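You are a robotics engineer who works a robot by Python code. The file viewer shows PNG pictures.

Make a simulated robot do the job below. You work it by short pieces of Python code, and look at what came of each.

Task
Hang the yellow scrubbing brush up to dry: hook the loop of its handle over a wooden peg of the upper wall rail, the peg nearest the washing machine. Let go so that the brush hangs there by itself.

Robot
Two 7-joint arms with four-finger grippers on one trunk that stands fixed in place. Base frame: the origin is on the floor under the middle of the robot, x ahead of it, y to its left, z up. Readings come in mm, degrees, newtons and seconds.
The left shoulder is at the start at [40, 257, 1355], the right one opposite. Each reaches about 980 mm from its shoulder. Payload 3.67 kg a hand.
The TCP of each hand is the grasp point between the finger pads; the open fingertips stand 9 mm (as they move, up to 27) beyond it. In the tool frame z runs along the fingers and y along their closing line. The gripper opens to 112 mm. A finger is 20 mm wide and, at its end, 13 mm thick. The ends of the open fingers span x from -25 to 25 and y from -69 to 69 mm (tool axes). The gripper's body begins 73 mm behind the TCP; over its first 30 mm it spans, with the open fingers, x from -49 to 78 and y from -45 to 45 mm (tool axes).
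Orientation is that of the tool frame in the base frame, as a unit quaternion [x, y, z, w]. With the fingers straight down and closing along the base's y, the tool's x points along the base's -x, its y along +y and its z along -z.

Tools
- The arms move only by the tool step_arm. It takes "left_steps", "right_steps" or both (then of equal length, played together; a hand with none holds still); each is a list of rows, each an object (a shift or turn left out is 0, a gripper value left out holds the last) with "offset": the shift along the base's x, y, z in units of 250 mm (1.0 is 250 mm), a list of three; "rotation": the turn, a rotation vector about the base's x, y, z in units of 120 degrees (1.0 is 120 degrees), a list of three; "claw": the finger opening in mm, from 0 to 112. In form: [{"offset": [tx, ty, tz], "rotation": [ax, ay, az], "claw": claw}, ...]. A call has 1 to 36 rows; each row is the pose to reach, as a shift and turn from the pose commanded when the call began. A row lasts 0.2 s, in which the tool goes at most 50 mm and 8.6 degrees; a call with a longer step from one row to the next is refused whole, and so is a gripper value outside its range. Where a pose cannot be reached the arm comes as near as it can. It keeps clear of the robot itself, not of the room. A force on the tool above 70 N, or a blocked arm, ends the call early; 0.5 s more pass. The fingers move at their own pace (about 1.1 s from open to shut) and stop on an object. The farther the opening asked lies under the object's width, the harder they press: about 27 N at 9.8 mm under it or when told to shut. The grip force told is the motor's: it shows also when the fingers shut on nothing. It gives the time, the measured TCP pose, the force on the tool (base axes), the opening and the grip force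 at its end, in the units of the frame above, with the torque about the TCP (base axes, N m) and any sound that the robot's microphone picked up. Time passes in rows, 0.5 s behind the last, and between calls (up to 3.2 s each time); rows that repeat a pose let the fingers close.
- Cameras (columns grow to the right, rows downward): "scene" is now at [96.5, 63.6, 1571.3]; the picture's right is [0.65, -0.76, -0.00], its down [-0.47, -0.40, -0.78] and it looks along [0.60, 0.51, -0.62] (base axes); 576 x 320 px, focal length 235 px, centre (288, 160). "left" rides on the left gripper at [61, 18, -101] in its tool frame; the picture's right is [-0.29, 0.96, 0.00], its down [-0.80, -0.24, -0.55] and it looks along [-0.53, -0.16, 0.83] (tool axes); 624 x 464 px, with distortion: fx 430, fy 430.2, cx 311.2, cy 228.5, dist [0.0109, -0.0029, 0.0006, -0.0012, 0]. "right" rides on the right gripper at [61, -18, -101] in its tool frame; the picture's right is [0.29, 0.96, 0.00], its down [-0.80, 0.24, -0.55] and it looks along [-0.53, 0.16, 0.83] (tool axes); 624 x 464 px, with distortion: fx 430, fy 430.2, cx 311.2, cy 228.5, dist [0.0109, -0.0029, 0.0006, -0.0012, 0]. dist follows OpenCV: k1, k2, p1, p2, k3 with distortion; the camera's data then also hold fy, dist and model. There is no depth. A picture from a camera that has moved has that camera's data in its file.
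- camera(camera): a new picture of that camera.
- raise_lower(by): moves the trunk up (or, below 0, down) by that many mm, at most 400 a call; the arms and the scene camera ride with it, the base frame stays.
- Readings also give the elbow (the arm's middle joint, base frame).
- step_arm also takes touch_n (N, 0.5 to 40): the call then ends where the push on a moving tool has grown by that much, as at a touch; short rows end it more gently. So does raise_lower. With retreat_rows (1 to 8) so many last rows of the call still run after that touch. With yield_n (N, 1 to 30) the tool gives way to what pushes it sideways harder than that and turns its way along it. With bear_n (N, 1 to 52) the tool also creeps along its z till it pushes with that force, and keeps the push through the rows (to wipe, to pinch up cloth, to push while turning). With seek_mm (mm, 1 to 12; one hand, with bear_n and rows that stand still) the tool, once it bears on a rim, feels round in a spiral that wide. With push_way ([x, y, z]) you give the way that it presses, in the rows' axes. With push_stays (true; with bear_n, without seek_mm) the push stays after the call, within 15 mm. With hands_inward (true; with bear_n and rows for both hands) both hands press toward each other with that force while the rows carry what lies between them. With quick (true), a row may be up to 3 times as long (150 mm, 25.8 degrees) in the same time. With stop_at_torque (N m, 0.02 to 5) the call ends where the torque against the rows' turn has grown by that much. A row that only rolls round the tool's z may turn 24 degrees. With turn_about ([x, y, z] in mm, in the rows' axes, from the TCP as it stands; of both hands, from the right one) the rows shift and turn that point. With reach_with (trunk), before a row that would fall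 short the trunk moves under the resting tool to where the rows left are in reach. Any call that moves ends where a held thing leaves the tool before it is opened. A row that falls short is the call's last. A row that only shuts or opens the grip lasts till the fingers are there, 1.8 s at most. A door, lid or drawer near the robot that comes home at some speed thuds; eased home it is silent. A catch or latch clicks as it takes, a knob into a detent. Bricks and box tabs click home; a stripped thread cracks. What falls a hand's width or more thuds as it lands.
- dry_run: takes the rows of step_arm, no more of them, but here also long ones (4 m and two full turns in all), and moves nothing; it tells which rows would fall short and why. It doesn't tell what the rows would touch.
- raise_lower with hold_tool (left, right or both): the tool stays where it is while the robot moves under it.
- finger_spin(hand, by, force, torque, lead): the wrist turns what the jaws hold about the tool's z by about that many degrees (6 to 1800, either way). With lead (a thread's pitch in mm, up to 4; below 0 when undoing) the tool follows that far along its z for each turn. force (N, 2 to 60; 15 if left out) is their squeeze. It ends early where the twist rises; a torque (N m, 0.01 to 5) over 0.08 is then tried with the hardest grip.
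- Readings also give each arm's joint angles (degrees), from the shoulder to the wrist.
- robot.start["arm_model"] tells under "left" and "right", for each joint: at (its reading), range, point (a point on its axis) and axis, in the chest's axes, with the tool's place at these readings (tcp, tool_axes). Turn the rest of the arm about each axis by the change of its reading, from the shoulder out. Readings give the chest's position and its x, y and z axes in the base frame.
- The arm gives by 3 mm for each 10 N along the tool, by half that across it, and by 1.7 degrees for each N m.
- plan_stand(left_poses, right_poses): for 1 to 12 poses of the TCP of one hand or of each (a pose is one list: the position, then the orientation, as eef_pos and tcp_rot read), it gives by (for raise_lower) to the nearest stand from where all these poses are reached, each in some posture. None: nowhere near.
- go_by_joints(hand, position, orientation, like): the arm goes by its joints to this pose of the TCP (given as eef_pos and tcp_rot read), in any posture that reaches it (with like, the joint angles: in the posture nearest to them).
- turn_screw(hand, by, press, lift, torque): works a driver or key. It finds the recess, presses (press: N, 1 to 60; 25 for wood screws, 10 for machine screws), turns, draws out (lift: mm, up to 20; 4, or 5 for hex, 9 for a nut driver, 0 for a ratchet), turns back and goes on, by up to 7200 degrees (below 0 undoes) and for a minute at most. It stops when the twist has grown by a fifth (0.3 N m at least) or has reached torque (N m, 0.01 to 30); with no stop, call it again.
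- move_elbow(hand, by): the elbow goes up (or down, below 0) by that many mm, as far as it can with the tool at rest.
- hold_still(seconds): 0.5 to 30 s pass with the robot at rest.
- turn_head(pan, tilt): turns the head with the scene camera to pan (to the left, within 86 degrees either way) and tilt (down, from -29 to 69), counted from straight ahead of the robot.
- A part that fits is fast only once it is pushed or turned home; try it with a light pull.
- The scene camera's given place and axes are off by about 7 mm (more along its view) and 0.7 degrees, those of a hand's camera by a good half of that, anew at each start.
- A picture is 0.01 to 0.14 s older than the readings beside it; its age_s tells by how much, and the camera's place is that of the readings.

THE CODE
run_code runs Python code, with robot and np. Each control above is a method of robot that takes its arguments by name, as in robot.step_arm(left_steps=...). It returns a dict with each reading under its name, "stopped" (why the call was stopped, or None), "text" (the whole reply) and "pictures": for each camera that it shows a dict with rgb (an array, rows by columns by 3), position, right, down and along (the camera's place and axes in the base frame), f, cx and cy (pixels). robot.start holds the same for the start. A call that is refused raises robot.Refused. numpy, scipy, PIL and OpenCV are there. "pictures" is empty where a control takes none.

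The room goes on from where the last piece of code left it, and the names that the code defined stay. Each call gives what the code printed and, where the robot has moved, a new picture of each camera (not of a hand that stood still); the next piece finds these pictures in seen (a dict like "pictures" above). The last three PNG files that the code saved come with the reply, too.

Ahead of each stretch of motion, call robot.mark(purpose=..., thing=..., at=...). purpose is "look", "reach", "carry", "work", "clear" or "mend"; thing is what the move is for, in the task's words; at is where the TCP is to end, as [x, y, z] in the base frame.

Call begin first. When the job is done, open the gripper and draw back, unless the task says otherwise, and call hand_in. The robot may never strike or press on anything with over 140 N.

Request:
begin()

```text
The code runs in /workdir/runs/start0.
t: 0.0
left_eef_pos: [219.8, 274.9, 1572.3]
left_tcp_rot: [0.0, 1.0, -0.001, -0.001]
left_wrist_force: [0.5, 0.4, 0.4]
left_ft_torque: [0.03, 0.0, -0.03]
left_finger_gap: 111.9
left_finger_force: 0.1
left_joint angles: [27.1, 134.1, 30.8, 112.4, -20.5, 115.3, -138.2]
left_elbow: [-52.7, 494.7, 1595.5]
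right_eef_pos: [348.1, 47.5, 1529.6]
right_tcp_rot: [0.002, 1.0, 0.001, 0.0]
right_wrist_force: [0.0, 0.1, -0.2]
right_ft_torque: [0.0, 0.01, 0.0]
right_finger_gap: 112.2
right_finger_force: 0.0
right_joint angles: [128.8, 14.4, -73.8, 88.2, -50.0, 112.5, -92.2]
right_elbow: [307.8, -314.6, 1579.7]
trunk travel left (down, up): [-475.0, 39.0]
chest position: [3.6, 2.3, 1354.2]
chest axes: [[1.0, -0.0002, -0.0026], [0.0002, 1.0, -0.0014], [0.0026, 0.0014, 1.0]]
head pan, tilt: [40.4, 38.3]
at 0 s; pictures: scene, right, left
```

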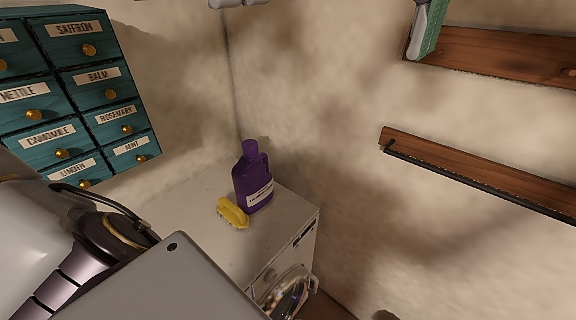

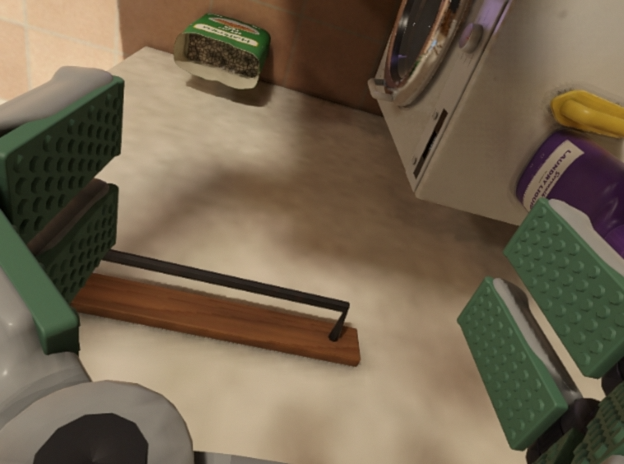

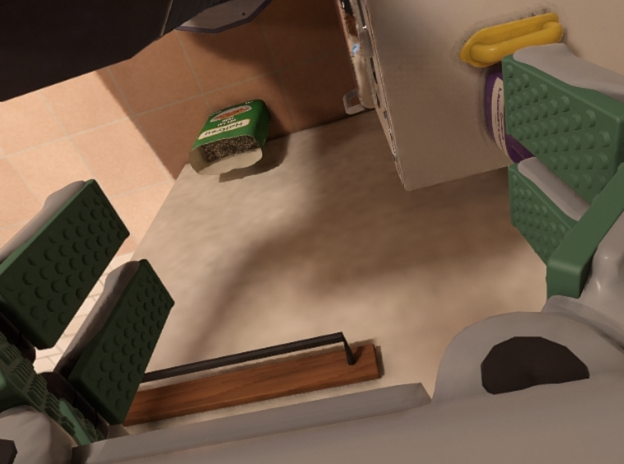

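```python
import numpy as np, cv2
from PIL import Image
s=robot.start
print(s.keys())
for k,p in s['pictures'].items():
    print(k,{a:(b if a!='rgb' else b.shape) for a,b in p.items()})
print(s['arm_model'])
def save(p,name,scale=2,box=None):
    im=Image.fromarray(p['rgb'])
    if box: im=im.crop(box)
    im=im.resize((int(im.width*scale),int(im.height*scale)),Image.LANCZOS)
    im.save(name)
save(s['pictures']['scene'],'a.png',3)
```

```text
dict_keys(['stopped', 'text', 't', 'left_eef_pos', 'left_tcp_rot', 'left_wrist_force', 'left_ft_torque', 'left_finger_gap', 'left_finger_force', 'left_joint angles', 'left_elbow', 'right_eef_pos', 'right_tcp_rot', 'right_wrist_force', 'right_ft_torque', 'right_finger_gap', 'right_finger_force', 'right_joint angles', 'right_elbow', 'trunk travel left (down, up)', 'chest position', 'chest axes', 'head pan, tilt', 'pictures', 'arm_model'])
scene {'position': array([  96.5,   63.6, 1571.3]), 'right': array([ 6.479e-01, -7.617e-01, -7.000e-04]), 'down': array([-0.4744, -0.4028, -0.7828]), 'along': array([ 0.596 ,  0.5075, -0.6223]), 'f': 235.1, 'cx': 288.0, 'cy': 160.0, 'age_s': 0.106, 'rgb': (320, 576, 3)}
right {'position': array([ 287.8,   29.9, 1631. ]), 'right': array([-2.872e-01,  9.579e-01,  2.000e-04]), 'down': array([0.7977, 0.2391, 0.5536]), 'along': array([ 0.5302,  0.1592, -0.8328]), 'f': 430.0, 'cx': 311.2, 'cy': 228.5, 'fy': 430.2, 'dist': array([ 0.0109, -0.0029,  0.0006, -0.0012,  0.    ]), 'model': 'radial', 'age_s': 0.121, 'rgb': (464, 624, 3)}
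left {'position': array([ 158.1,  292.9, 1672.2]), 'right': array([ 0.2883,  0.9575, -0.0026]), 'down': array([ 0.7975, -0.2387,  0.5541]), 'along': array([ 0.53  , -0.1618, -0.8324]), 'f': 430.0, 'cx': 311.2, 'cy': 228.5, 'fy': 430.2, 'dist': array([ 0.0109, -0.0029,  0.0006, -0.0012,  0.    ]), 'model': 'radial', 'age_s': 0.102, 'rgb': (464, 624, 3)}
{'left': {'at': [27.11, 134.09, 30.79, 112.39, -20.54, 115.28, -138.19], 'range': [[-66.0, 170.0], [-23.0, 147.0], [-147.0, 147.0], [2.0, 144.0], [-164.0, 164.0], [-115.0, 115.0], [-172.0, 172.0]], 'point': [[36.5, 179.2, 1.3], [36.5, 254.7, 1.4], [2.9, 330.3, 66.7], [-56.3, 495.3, 242.4], [27.4, 435.2, 324.7], [210.0, 271.3, 441.4], [210.2, 271.3, 386.4]], 'axis': [[0.0, -1.0, -0.0014], [0.889, -0.0006, 0.458], [0.3186, -0.7175, -0.6195], [0.7376, 0.5981, -0.3134], [-0.6718, 0.6035, -0.4295], [0.6669, 0.7451, 0.0038], [-0.0046, -0.0009, 1.0]], 'slides': [False, False, False, False, False, False, False], 'tcp': [211.0, 271.5, 219.9], 'tool_axes': [[-1.0, 0.0003, -0.0046], [0.0003, 1.0, 0.0009], [0.0046, 0.0009, -1.0]]}, 'right': {'at': [128.79, 14.4, -73.85, 88.22, -49.99, 112.51, -92.21], 'range': [[-66.0, 170.0], [-23.0, 147.0], [-147.0, 147.0], [2.0, 144.0], [-164.0, 164.0], [-115.0, 115.0], [-172.0, 172.0]], 'point': [[36.5, -182.9, 0.8], [36.5, -258.4, 0.7], [115.9, -284.7, 64.8], [301.6, -316.0, 226.4], [330.3, -207.1, 295.1], [339.7, 43.3, 400.1], [339.9, 43.5, 345.1]], 'axis': [[0.0, -1.0, -0.0014], [0.6285, 0.0011, -0.7778], [0.7534, -0.2495, 0.6084], [-0.6575, -0.2704, 0.7033], [0.0343, 0.9217, 0.3864], [-0.9992, 0.0392, -0.0049], [0.0051, 0.0038, -1.0]], 'slides': [False, False, False, False, False, False, False], 'tcp': [340.8, 44.1, 178.6], 'tool_axes': [[-1.0, 0.0008, -0.0051], [0.0007, 1.0, 0.0038], [0.0051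, 0.0038, -1.0]]}}
at 0 s; pictures: a.png
```

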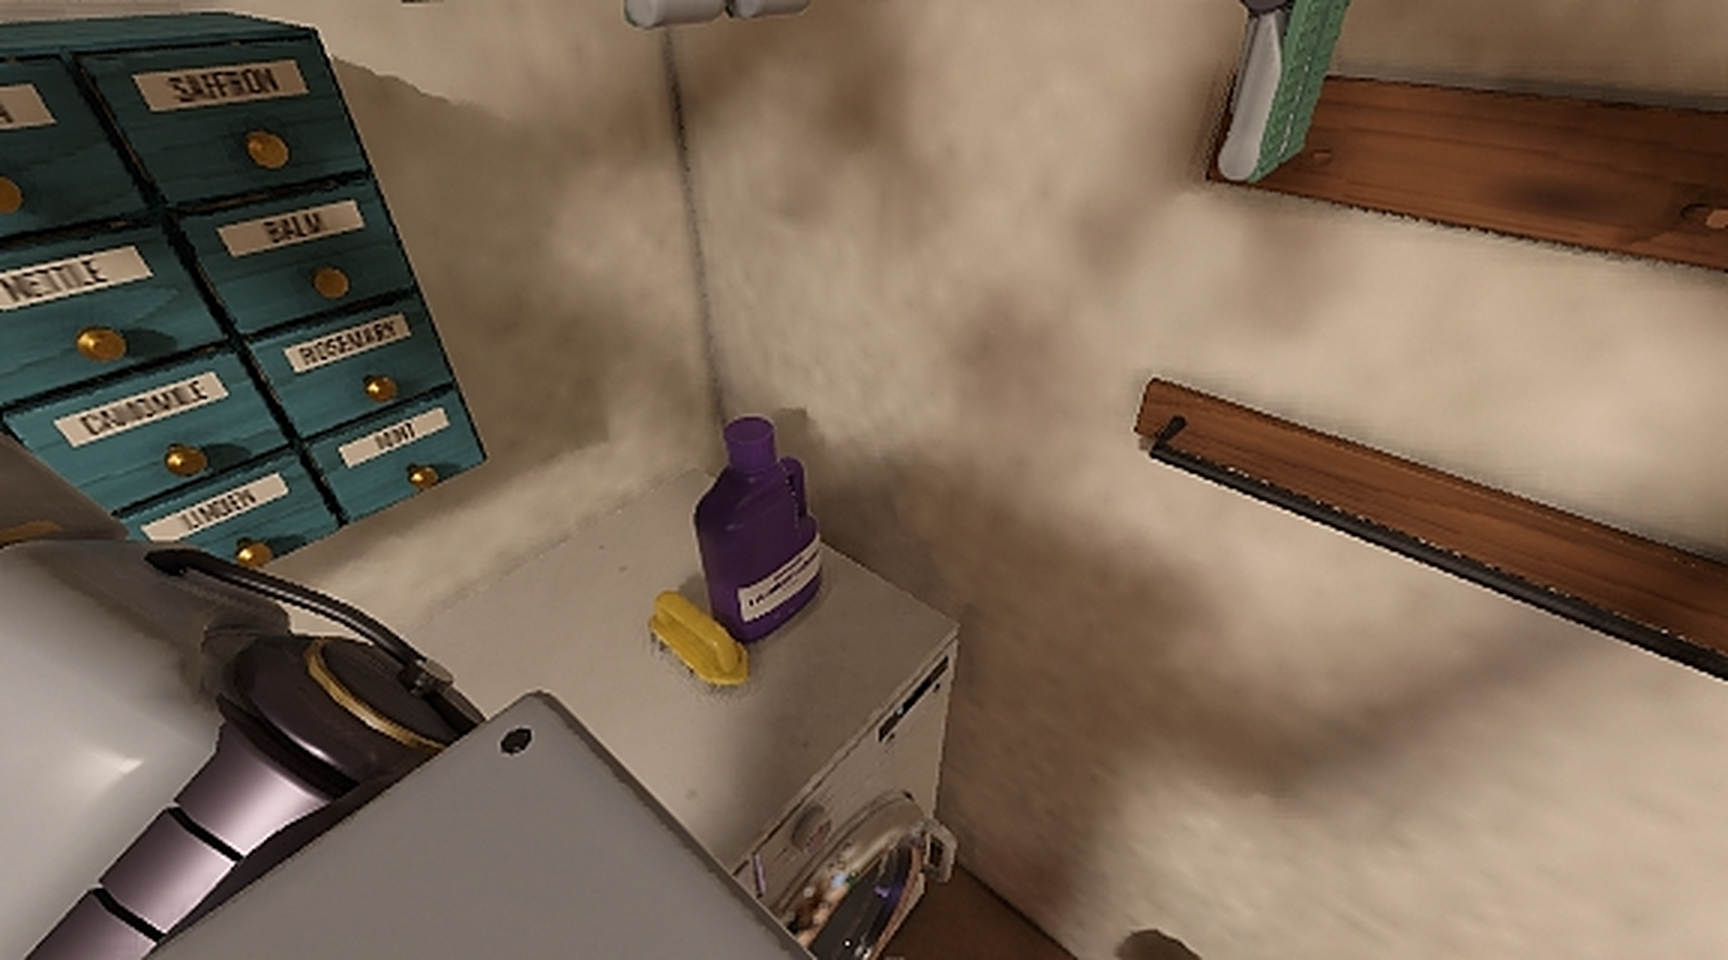

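```python
P0=s['pictures']
save(P0['scene'],'a.png',10,(200,170,290,240))
save(P0['left'],'b.png',7,(440,0,590,100))
save(P0['right'],'c.png',7,(500,60,624,200))
```

```text
at 0 s; pictures: a.png, b.png, c.png
```

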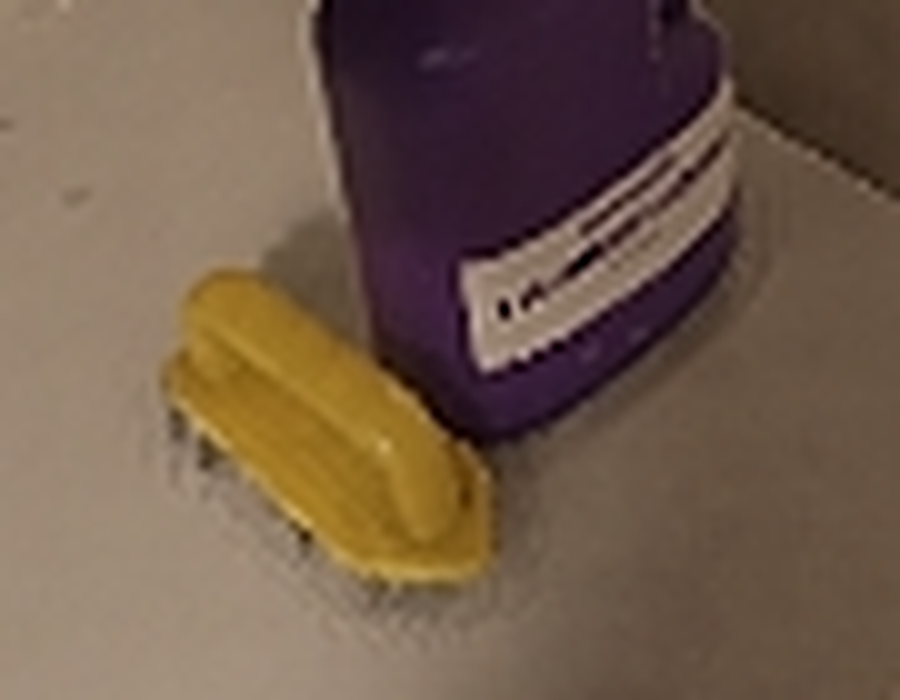

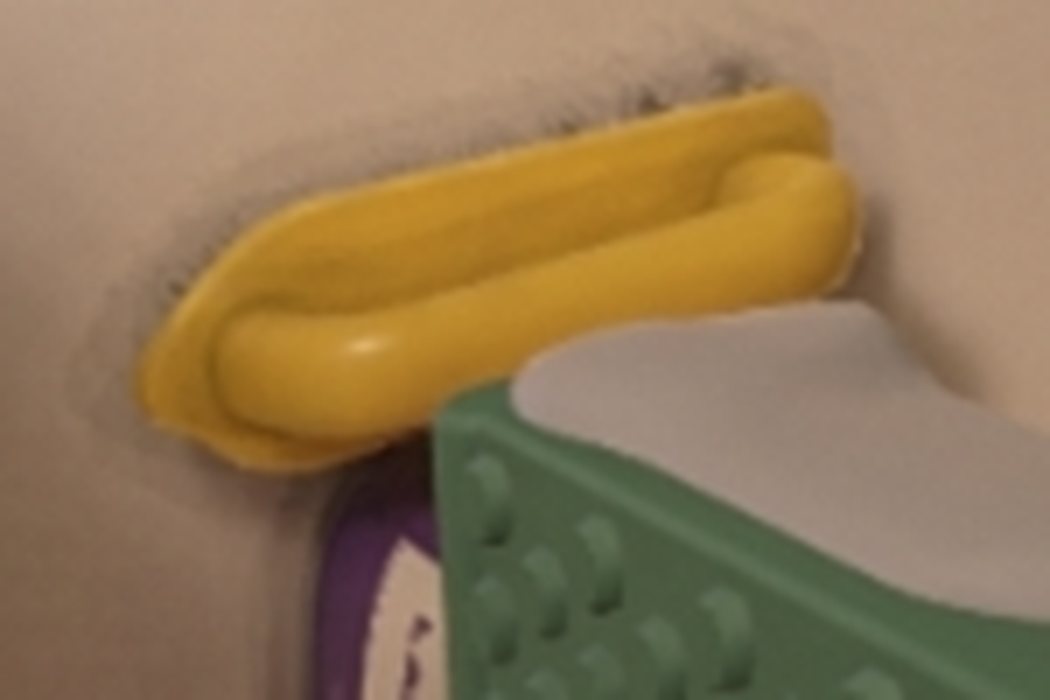

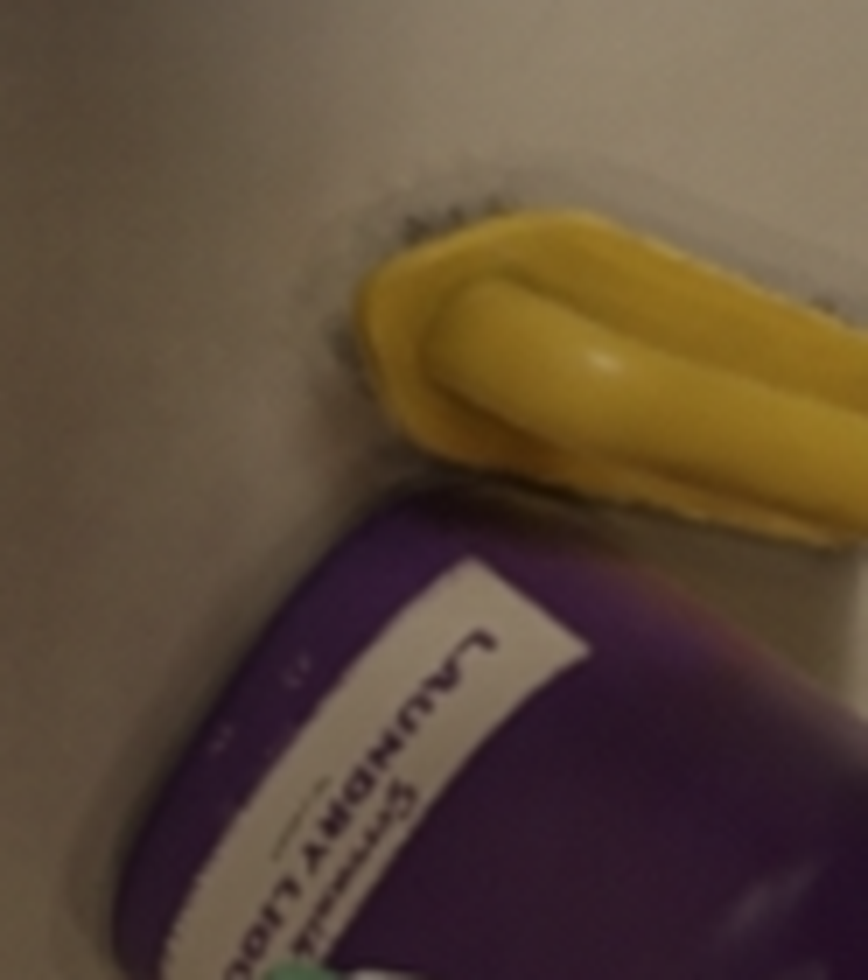

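```python
robot.mark(purpose="look",thing="upper wall rail",at=[219.8,274.9,1572.3])
r=robot.turn_head(pan=-5,tilt=15)
print(r['text'])
c=robot.camera(camera='scene'); P1=c['pictures']['scene']
print({a:(b if a!='rgb' else b.shape) for a,b in P1.items()})
save(P1,'a.png',3)
```

```text
t: 1.5
left_eef_pos: [219.7, 275.3, 1571.9]
left_tcp_rot: [0.0, 1.0, -0.002, -0.002]
left_wrist_force: [-0.2, -0.5, 0.1]
left_ft_torque: [-0.01, -0.01, -0.04]
left_finger_gap: 111.9
left_finger_force: 0.1
left_joint angles: [27.1, 134.0, 30.7, 112.4, -20.6, 115.3, -138.2]
left_elbow: [-51.7, 496.4, 1594.7]
right_eef_pos: [347.9, 47.9, 1529.3]
right_tcp_rot: [0.001, 1.0, 0.0, -0.001]
right_wrist_force: [0.8, -0.9, -0.1]
right_ft_torque: [-0.02, -0.01, 0.03]
right_finger_gap: 112.2
right_finger_force: 0.1
right_joint angles: [128.8, 14.3, -73.9, 88.2, -50.0, 112.5, -92.2]
right_elbow: [303.7, -313.5, 1578.4]
trunk travel left (down, up): [-475.0, 39.0]
chest position: [3.4, 2.4, 1354.2]
chest axes: [[1.0, 0.0, -0.0026], [0.0, 1.0, -0.0014], [0.0026, 0.0014, 1.0]]
head pan, tilt: [-5.0, 15.0]
{'position': array([ 127.9,   -6.8, 1612.4]), 'right': array([-0.087 , -0.9962,  0.0016]), 'down': array([-0.2596,  0.0211, -0.9655]), 'along': array([ 0.9618, -0.0844, -0.2604]), 'f': 235.1, 'cx': 288.0, 'cy': 160.0, 'age_s': 0.106, 'rgb': (320, 576, 3)}
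at 2 s; pictures: scene, a.png
```

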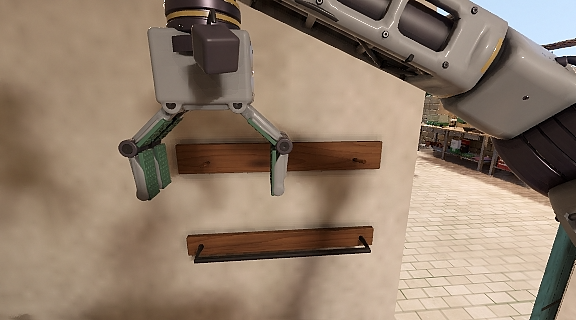

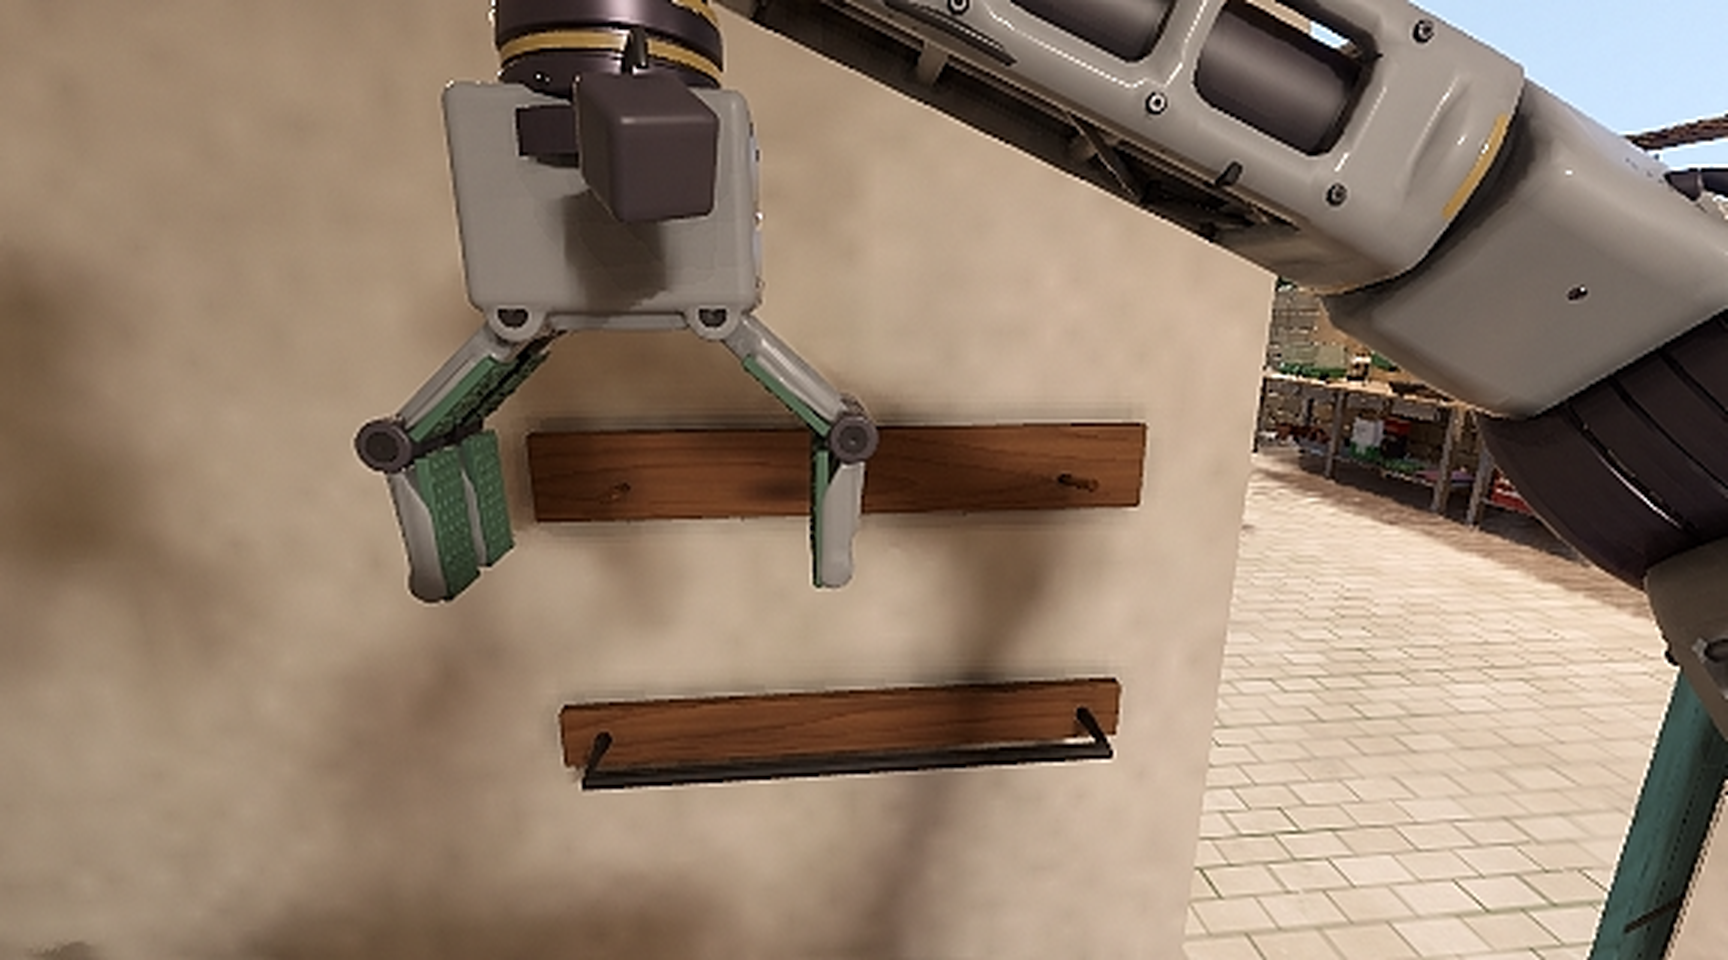

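```python
from PIL import ImageDraw
def crop(p,name,box,scale,pts=None,grid=10,gain=1.0):
    a=np.clip(p['rgb'].astype(float)*gain,0,255).astype(np.uint8)
    im=Image.fromarray(a).crop(box)
    im=im.resize((int(im.width*scale),int(im.height*scale)),Image.BICUBIC)
    d=ImageDraw.Draw(im)
    if grid:
        for x in range((box[0]//grid+1)*grid,box[2],grid):
            X=(x-box[0]+.5)*scale; d.line([(X,0),(X,8)],fill=(0,255,255)); d.text((X+2,8),str(x),fill=(0,255,255))
        for y in range((box[1]//grid+1)*grid,box[3],grid):
            Y=(y-box[1]+.5)*scale; d.line([(0,Y),(8,Y)],fill=(0,255,255)); d.text((10,Y-5),str(y),fill=(0,255,255))
    if pts is not None:
        for q in pts:
            X=(q[0]-box[0]+.5)*scale;Y=(q[1]-box[1]+.5)*scale
            d.ellipse([X-2,Y-2,X+2,Y+2],outline=(255,0,0),fill=(255,0,0))
    im.save(name)
def ray(p,uv):
    K=np.array([[p['f'],0,p['cx']],[0,p.get('fy',p['f']),p['cy']],[0,0,1.]])
    n=cv2.undistortPoints(np.array([[uv]],float),K,np.array(p.get('dist',np.zeros(5)),float))[0,0]
    d=p['right']*n[0]+p['down']*n[1]+p['along']
    return np.array(p['position'],float),d/np.linalg.norm(d)
def proj(p,X):
    X=np.atleast_2d(np.array(X,float))-p['position']
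    C=np.stack([X@p['right'],X@p['down'],X@p['along']],1)
    K=np.array([[p['f'],0,p['cx']],[0,p.get('fy',p['f']),p['cy']],[0,0,1.]])
    return cv2.projectPoints(C,np.zeros(3),np.zeros(3),K,np.array(p.get('dist',np.zeros(5)),float))[0][:,0]
def tri(*obs):
    A=np.zeros((3,3));b=np.zeros(3)
    for p,uv in obs:
        o,d=ray(p,uv);M=np.eye(3)-np.outer(d,d);A+=M;b+=M@o
    X=np.linalg.solve(A,b)
    return X.round(1),[ (proj(p,X)[0]-uv).round(1) for p,uv in obs]
def onplane(p,uv,ax,val):
    o,d=ray(p,uv);return (o+d*(val-o[ax])/d[ax]).round(1)
crop(P1,'a.png',(165,130,265,275),8,gain=1.5)
crop(P0['scene'],'b.png',(370,10,576,170),7,gain=1.5)
crop(P1,'c.png',(320,130,400,270),8,gain=1.5)
```

```text
at 2 s; pictures: a.png, b.png, c.png
```

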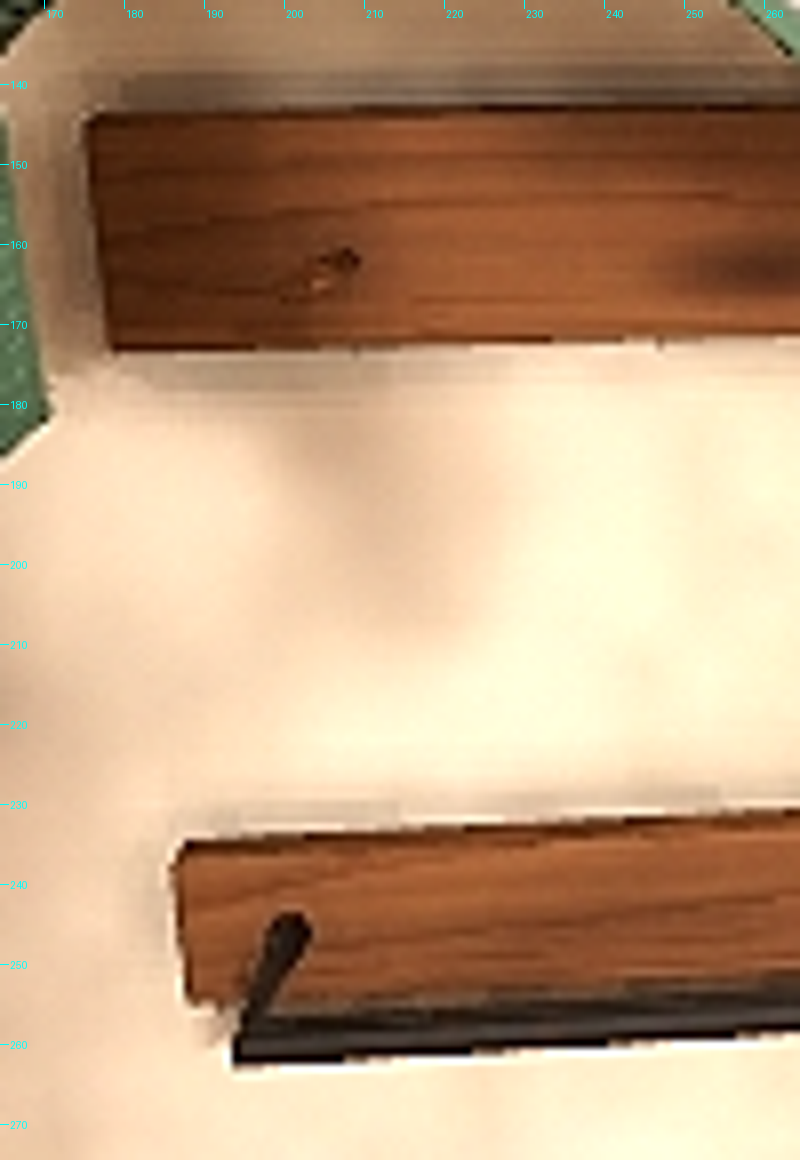

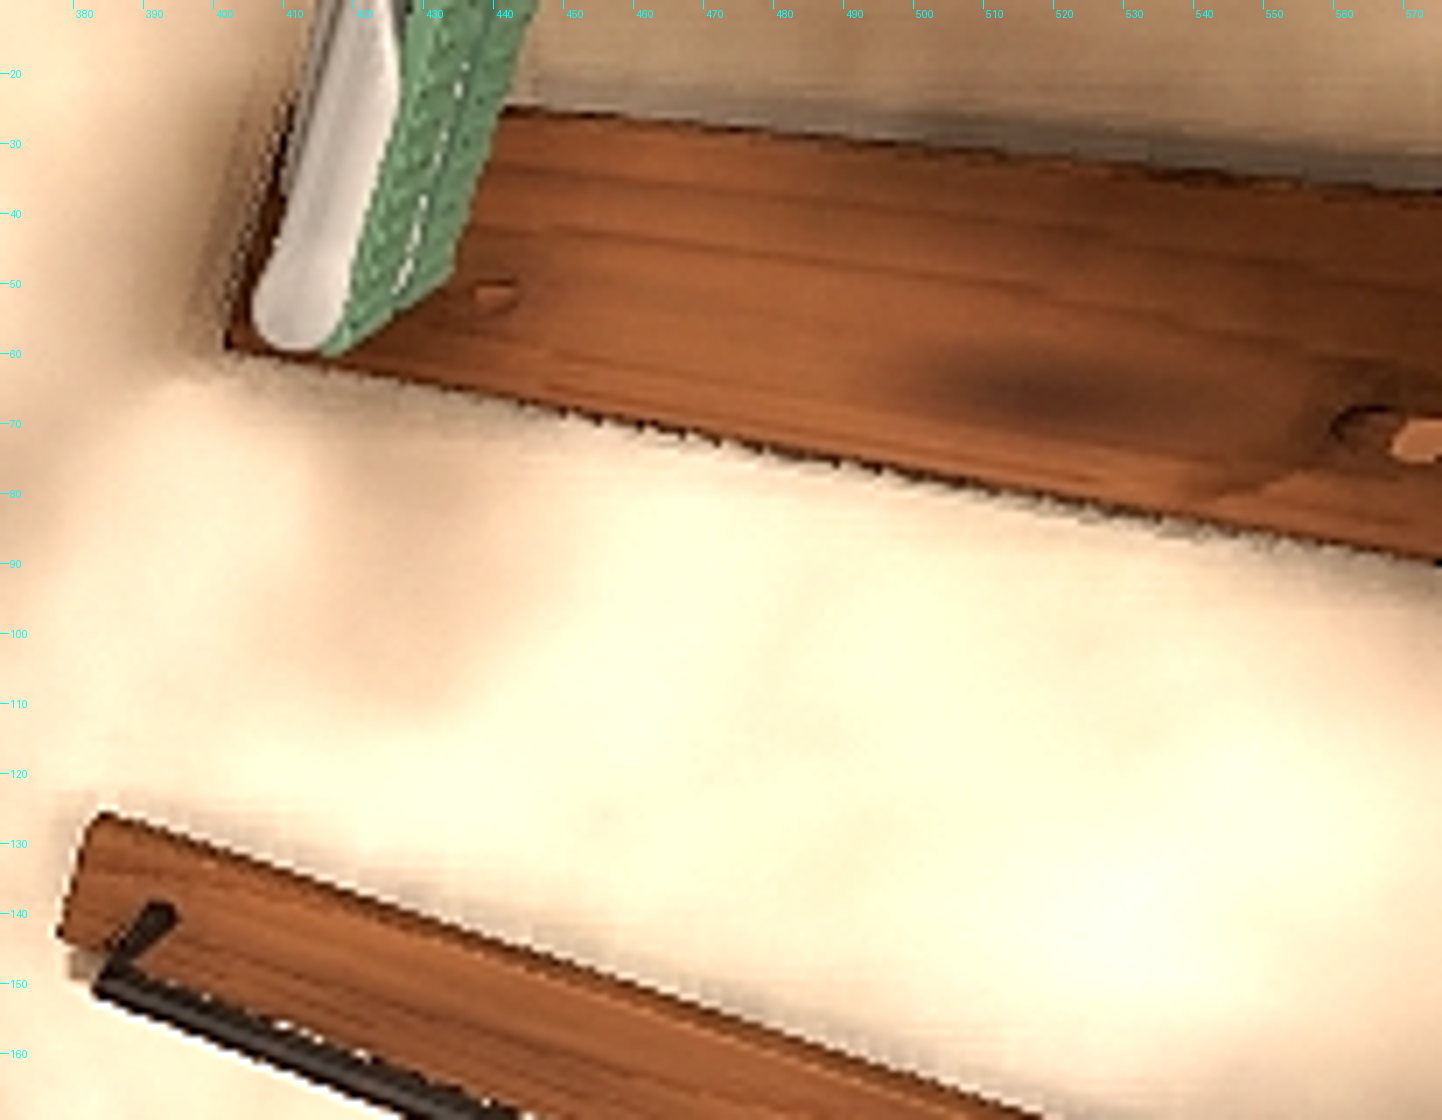

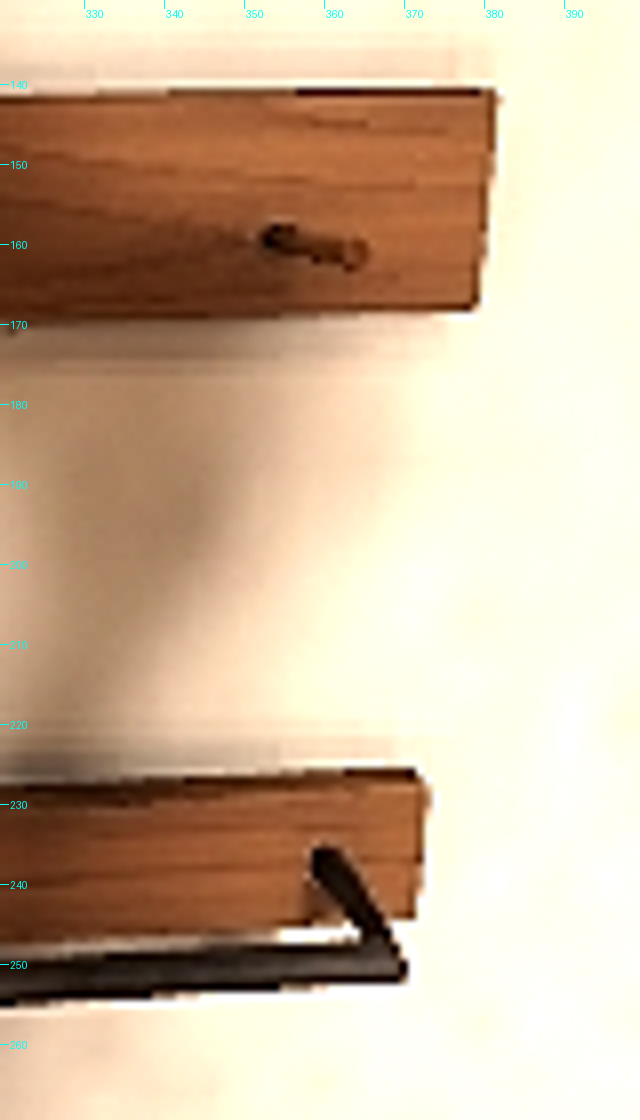

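```python
crop(P0['left'],'a.png',(310,310,410,400),9,gain=1.5)
crop(P0['right'],'b.png',(290,280,390,380),9,gain=1.5)
crop(P0['scene'],'c.png',(205,130,335,260),8,gain=1.5)
```

```text
at 2 s; pictures: a.png, b.png, c.png
```

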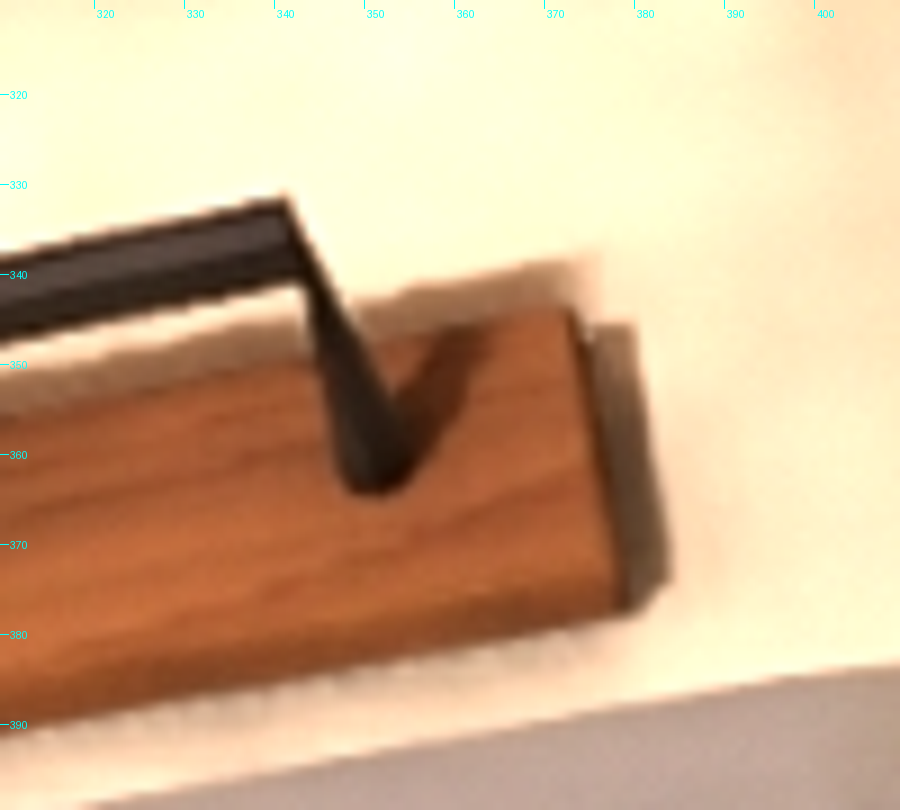

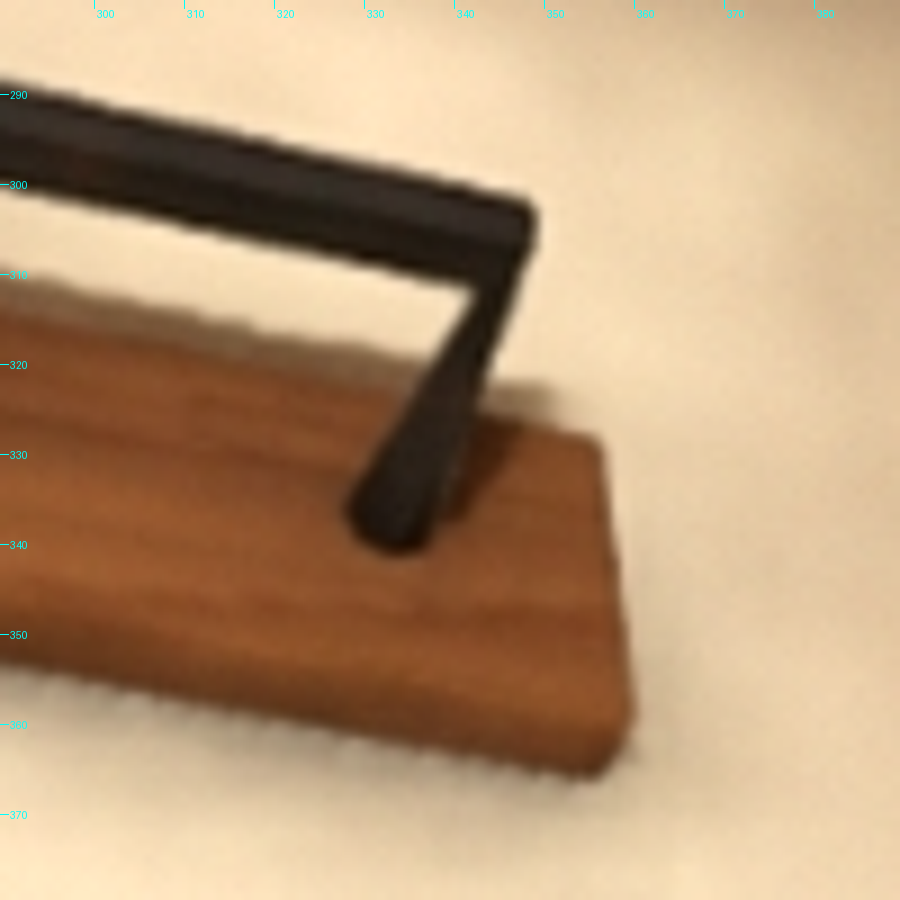

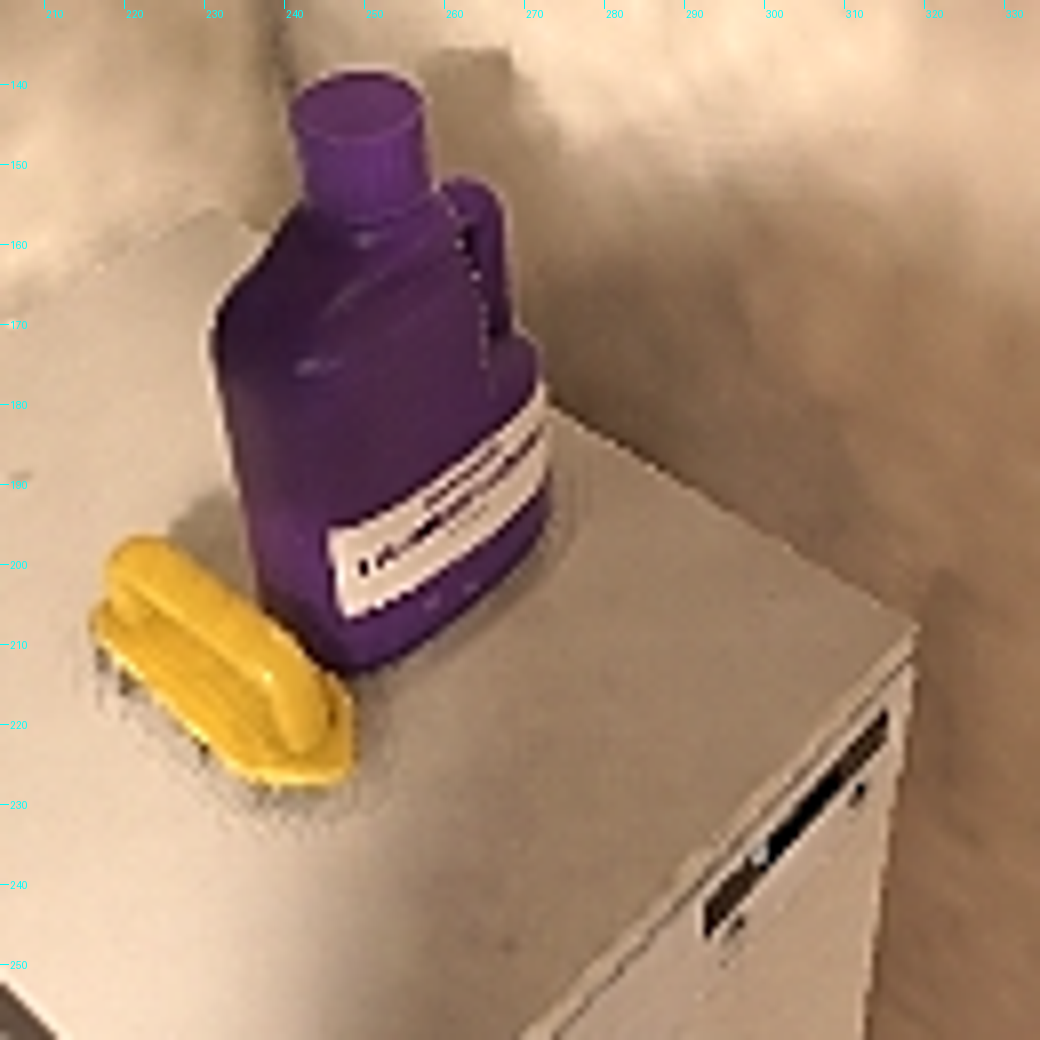

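```python
L0,R0,S0=P0['left'],P0['right'],P0['scene']
print('rail bottom-left',tri((L0,(373,343.7)),(R0,(356,328.5))), tri((L0,(373,343.7)),(R0,(356,328.5)),(S0,(377.8,143)),(P1,(188,254.5))))
print('rail top-left front',tri((L0,(378.5,372)),(R0,(360,359))),tri((L0,(378.5,372)),(R0,(360,359)),(S0,(382,127.5)),(P1,(186,237))))
print('post base',tri((L0,(351,361)),(R0,(333,336.5))),tri((L0,(351,361)),(R0,(333,336.5)),(S0,(392.5,140)),(P1,(200.7,245.8))))
print('washer corner',tri((L0,(406,190)),(R0,(416,199))),tri((L0,(406,190)),(R0,(416,199)),(S0,(319,208))))
print('brush tip',tri((L0,(459.5,54)),(R0,(551,102.5))),tri((L0,(459.5,54)),(R0,(551,102.5)),(S0,(248,226))))
print('label corner',tri((L0,(497,77)),(R0,(567.5,139.5))),tri((L0,(497,77)),(R0,(567.5,139.5)),(S0,(247.5,206.5))))
print('upper rail bl',tri((S0,(401.7,59)),(P1,(178.2,173.2))))
print('peg base',tri((S0,(440.5,52)),(P1,(207.7,162))))
crop(L0,'a.png',(440,0,590,100),7,gain=1.3)
crop(R0,'b.png',(500,60,624,200),7,gain=1.6)
```

```text
rail bottom-left (array([ 723.4,  229.9, 1181.2]), [array([0.4, 1. ]), array([ 0. , -1.2])]) (array([ 730.5,  232.7, 1171.3]), [array([ 2.2, -1.1]), array([-0.5, -2.5]), array([ 3.3, -1.4]), array([-1.7,  1.2])])
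rail top-left front (array([ 725.3,  231.4, 1236.1]), [array([0.3, 0.7]), array([ 0. , -0.8])]) (array([ 734.4,  234.3, 1225.1]), [array([ 2.3, -1.8]), array([-1. , -2.5]), array([ 3.7, -2.1]), array([-2. ,  1.5])])
post base (array([ 718.2,  191. , 1211.6]), [array([0.4, 0.9]), array([ 0. , -1.1])]) (array([ 725.8,  193.3, 1201.5]), [array([ 2.4, -1.4]), array([-0.4, -2.6]), array([ 3.8, -1.5]), array([-1.8,  1.1])])
washer corner (array([640.3, 359. , 864.8]), [array([1. , 1.7]), array([-0., -2.])]) (array([644.9, 363.5, 848.8]), [array([ 2.1, -0.6]), array([-0.5, -3.4]), array([ 1.3, -1.3])])
brush tip (array([386.2, 489. , 894.9]), [array([1. , 1.6]), array([ 0.1, -1.9])]) (array([386.9, 492.3, 885.3]), [array([1.5, 0.2]), array([-1. , -2.7]), array([ 0.3, -0.9])])
label corner (array([432.3, 538.4, 921.6]), [array([0.4, 0.6]), array([ 0. , -0.7])]) (array([434.2, 543.8, 908.3]), [array([ 1. , -1.3]), array([-1.7, -1.8]), array([ 0.3, -1.2])])
upper rail bl (array([ 884.5,  285.2, 1369.7]), [array([-0.1, -0.4]), array([0.2, 0.3])])
peg base (array([ 908.4,  194.7, 1399.1]), [array([-0.1, -0.4]), array([0.2, 0.3])])
at 2 s; pictures: a.png, b.png
```

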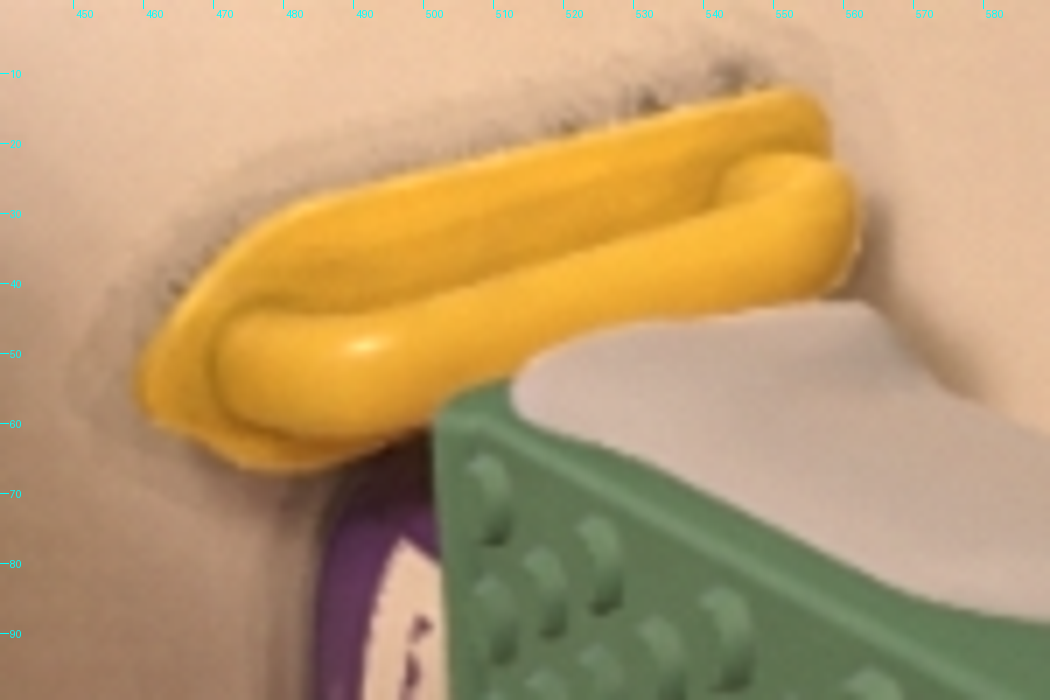

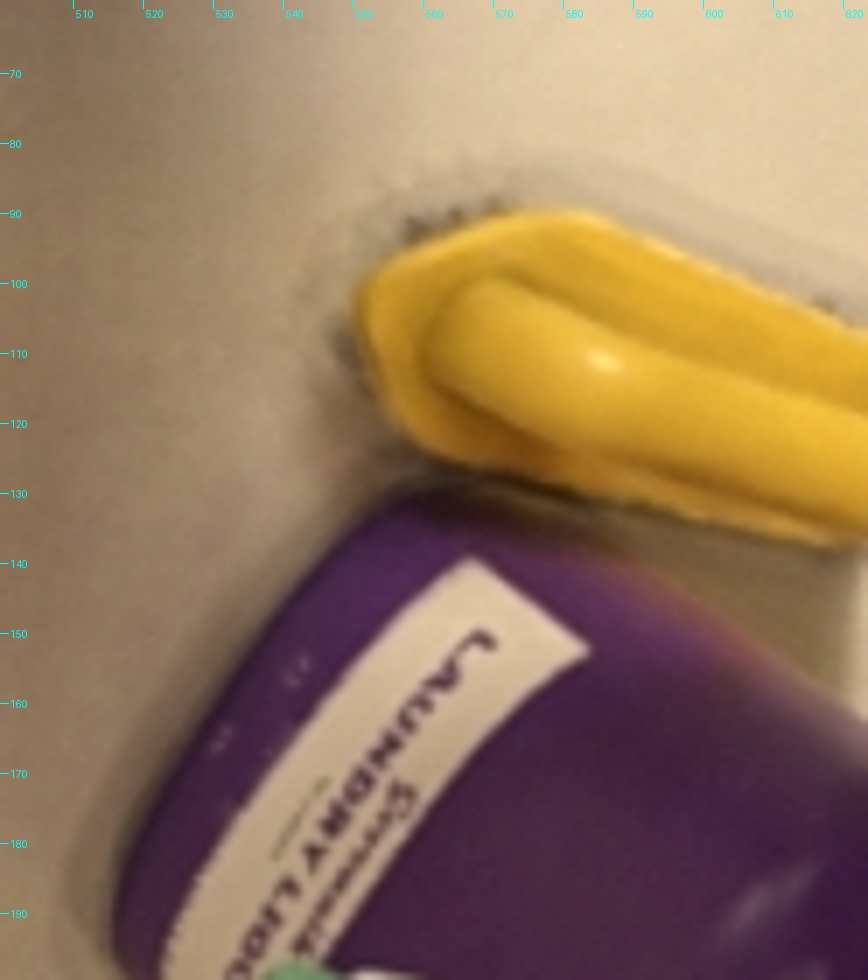

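```python
from scipy.spatial.transform import Rotation as Rot, Slerp
from scipy.optimize import least_squares
def corr(p,e):
    M=np.stack([p['right'],p['down'],p['along']],1)
    U,_,Vt=np.linalg.svd(M);M=U@Vt
    M2=M@Rot.from_rotvec(np.radians(e[:3])).as_matrix()
    q=dict(p);q['right'],q['down'],q['along']=M2.T;q['position']=p['position']+M@e[3:6]
    return q
views={'L0':('left',L0),'R0':('right',R0),'S0':('scene',S0),'S1':('scene',P1)}
obs={
'lr_bl':{'L0':(373,343.7),'R0':(356,328.5),'S0':(377.8,143),'S1':(188,254.5)},
'lr_tl':{'L0':(378.5,372),'R0':(360,359),'S0':(382,127.5),'S1':(186,237)},
'post':{'L0':(351,361),'R0':(333,336.5),'S0':(392.5,140),'S1':(200.7,245.8)},
'barend':{'L0':(342.5,335),'R0':(348.5,305),'S0':(383.5,149.5),'S1':(193.7,260)},
'wcorner':{'L0':(406,190),'R0':(416,199),'S0':(319,208)},
'btip':{'L0':(459.5,54),'R0':(551,102.5),'S0':(248,226)},
'label':{'L0':(497,77),'R0':(567,139.5),'S0':(247.5,206.5)},
'ur_bl':{'S0':(401.7,59),'S1':(178.2,173.2)},
'ur_tl':{'S1':(175.6,144.3)},
'ur_tr':{'S1':(381.5,141.3)},
'ur_br':{'S1':(379.2,168)},
'lr_tr':{'S1':(373,227.5)},
'lr_br':{'S1':(371.3,244)},
'peg1b':{'S1':(207.7,162)},
'peg3b':{'S1':(354,159.2)},
'peg2b':{'S0':(563.5,70.7)},
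}
names=list(obs)
def init(n):
    o=obs[n]
    if len(o)>2: return tri(*[(views[v][1],uv) for v,uv in o.items()])[0]
    v,uv=list(o.items())[0]; return onplane(views[v][1],uv,0,725)
def unpack(x):
    E={'left':x[0:6],'right':x[6:12],'scene':x[12:18]}
    return E,{n:x[18+3*i:21+3*i] for i,n in enumerate(names)}
def res(x):
    E,X=unpack(x);r=[]
    cams={v:corr(p,E[c]) for v,(c,p) in views.items()}
    for n in names:
        for v,uv in obs[n].items(): r+=list((proj(cams[v],X[n])[0]-uv)/0.6)
    for c,(a,b) in {'left':(.3,2.5),'right':(.3,2.5),'scene':(.5,5)}.items(): r+=list(E[c][:3]/a)+list(E[c][3:]/b)
    for n in ['lr_bl','post','lr_tr','lr_br']: r.append((X[n][0]-X['lr_tl'][0])/2)
    for n in ['ur_tl','ur_tr','ur_br','peg1b','peg2b','peg3b']: r.append((X[n][0]-X['ur_bl'][0])/2)
    r.append((X['ur_bl'][0]-X['lr_tl'][0])/5)
    for a,b in [('ur_tl','ur_tr'),('ur_bl','ur_br'),('lr_tl','lr_tr'),('lr_bl','lr_br'),('peg1b','peg3b'),('peg1b','peg2b')]: r.append((X[a][2]-X[b][2])/1.5)
    return np.array(r)
x0=np.concatenate([np.zeros(18)]+[init(n) for n in names])
sol=least_squares(res,x0);E,X=unpack(sol.x)
np.set_printoptions(precision=2,suppress=True,linewidth=150)
print(E,sol.cost)
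for n in names: print(n,X[n],[ (proj(corr(views[v][1],E[views[v][0]]),X[n])[0]-uv).round(1) for v,uv in obs[n].items()])
```

```text
{'left': array([-0.02,  0.31, -0.11,  0.97, -0.77,  1.38]), 'right': array([ 0.19, -0.44, -0.1 , -1.28,  0.51, -0.42]), 'scene': array([  0.29,   0.37,   0.05,   1.1 ,   2.19, -16.43])} 15.02378323449533
lr_bl [ 743.32  232.64 1162.06] [array([0. , 0.1]), array([ 0.2, -0.1]), array([0.1, 0.2]), array([ 0.1, -0.2])]
lr_tl [ 743.29  233.73 1220.42] [array([-0.5, -0.2]), array([0.2, 0.1]), array([ 0.2, -0.5]), array([-0.4,  0.1])]
post [ 741.26  192.76 1190.93] [array([ 0.6, -0.1]), array([-0.3,  0. ]), array([0.1, 0.3]), array([ 0.1, -0.2])]
barend [ 673.6   193.74 1193.08] [array([-0.1, -0. ]), array([0.1, 0.2]), array([0. , 0.2]), array([0. , 0.2])]
wcorner [661.29 367.28 824.99] [array([0.3, 0.4]), array([-0.2, -0.7]), array([-0. , -0.4])]
btip [393.54 500.3  863.24] [array([0.2, 0.4]), array([-0.1, -0.4]), array([-0.2,  0. ])]
label [442.13 552.68 888.24] [array([-0.4, -0.5]), array([-0. ,  0.7]), array([-0.2, -0.1])]
ur_bl [ 744.61  233.64 1415.56] [array([ 0.2, -0.2]), array([-0.2,  0.2])]
ur_tl [ 744.63  230.72 1495.74] [array([0., 0.])]
ur_tr [ 744.59 -333.61 1495.69] [array([-0., -0.])]
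ur_br [ 744.75 -335.32 1415.81] [array([0. , 0.1])]
lr_tr [ 743.63 -335.13 1220.73] [array([0. , 0.2])]
lr_br [ 743.38 -335.11 1162.13] [array([0., 0.])]
peg1b [ 744.91  152.75 1444.88] [array([0. , 0.3])]
peg3b [ 744.56 -256.75 1444.78] [array([-0., -0.])]
peg2b [ 744.42  -49.38 1444.35] [array([ 0. , -0.1])]
at 2 s; pictures: none, as the robot has not moved
```

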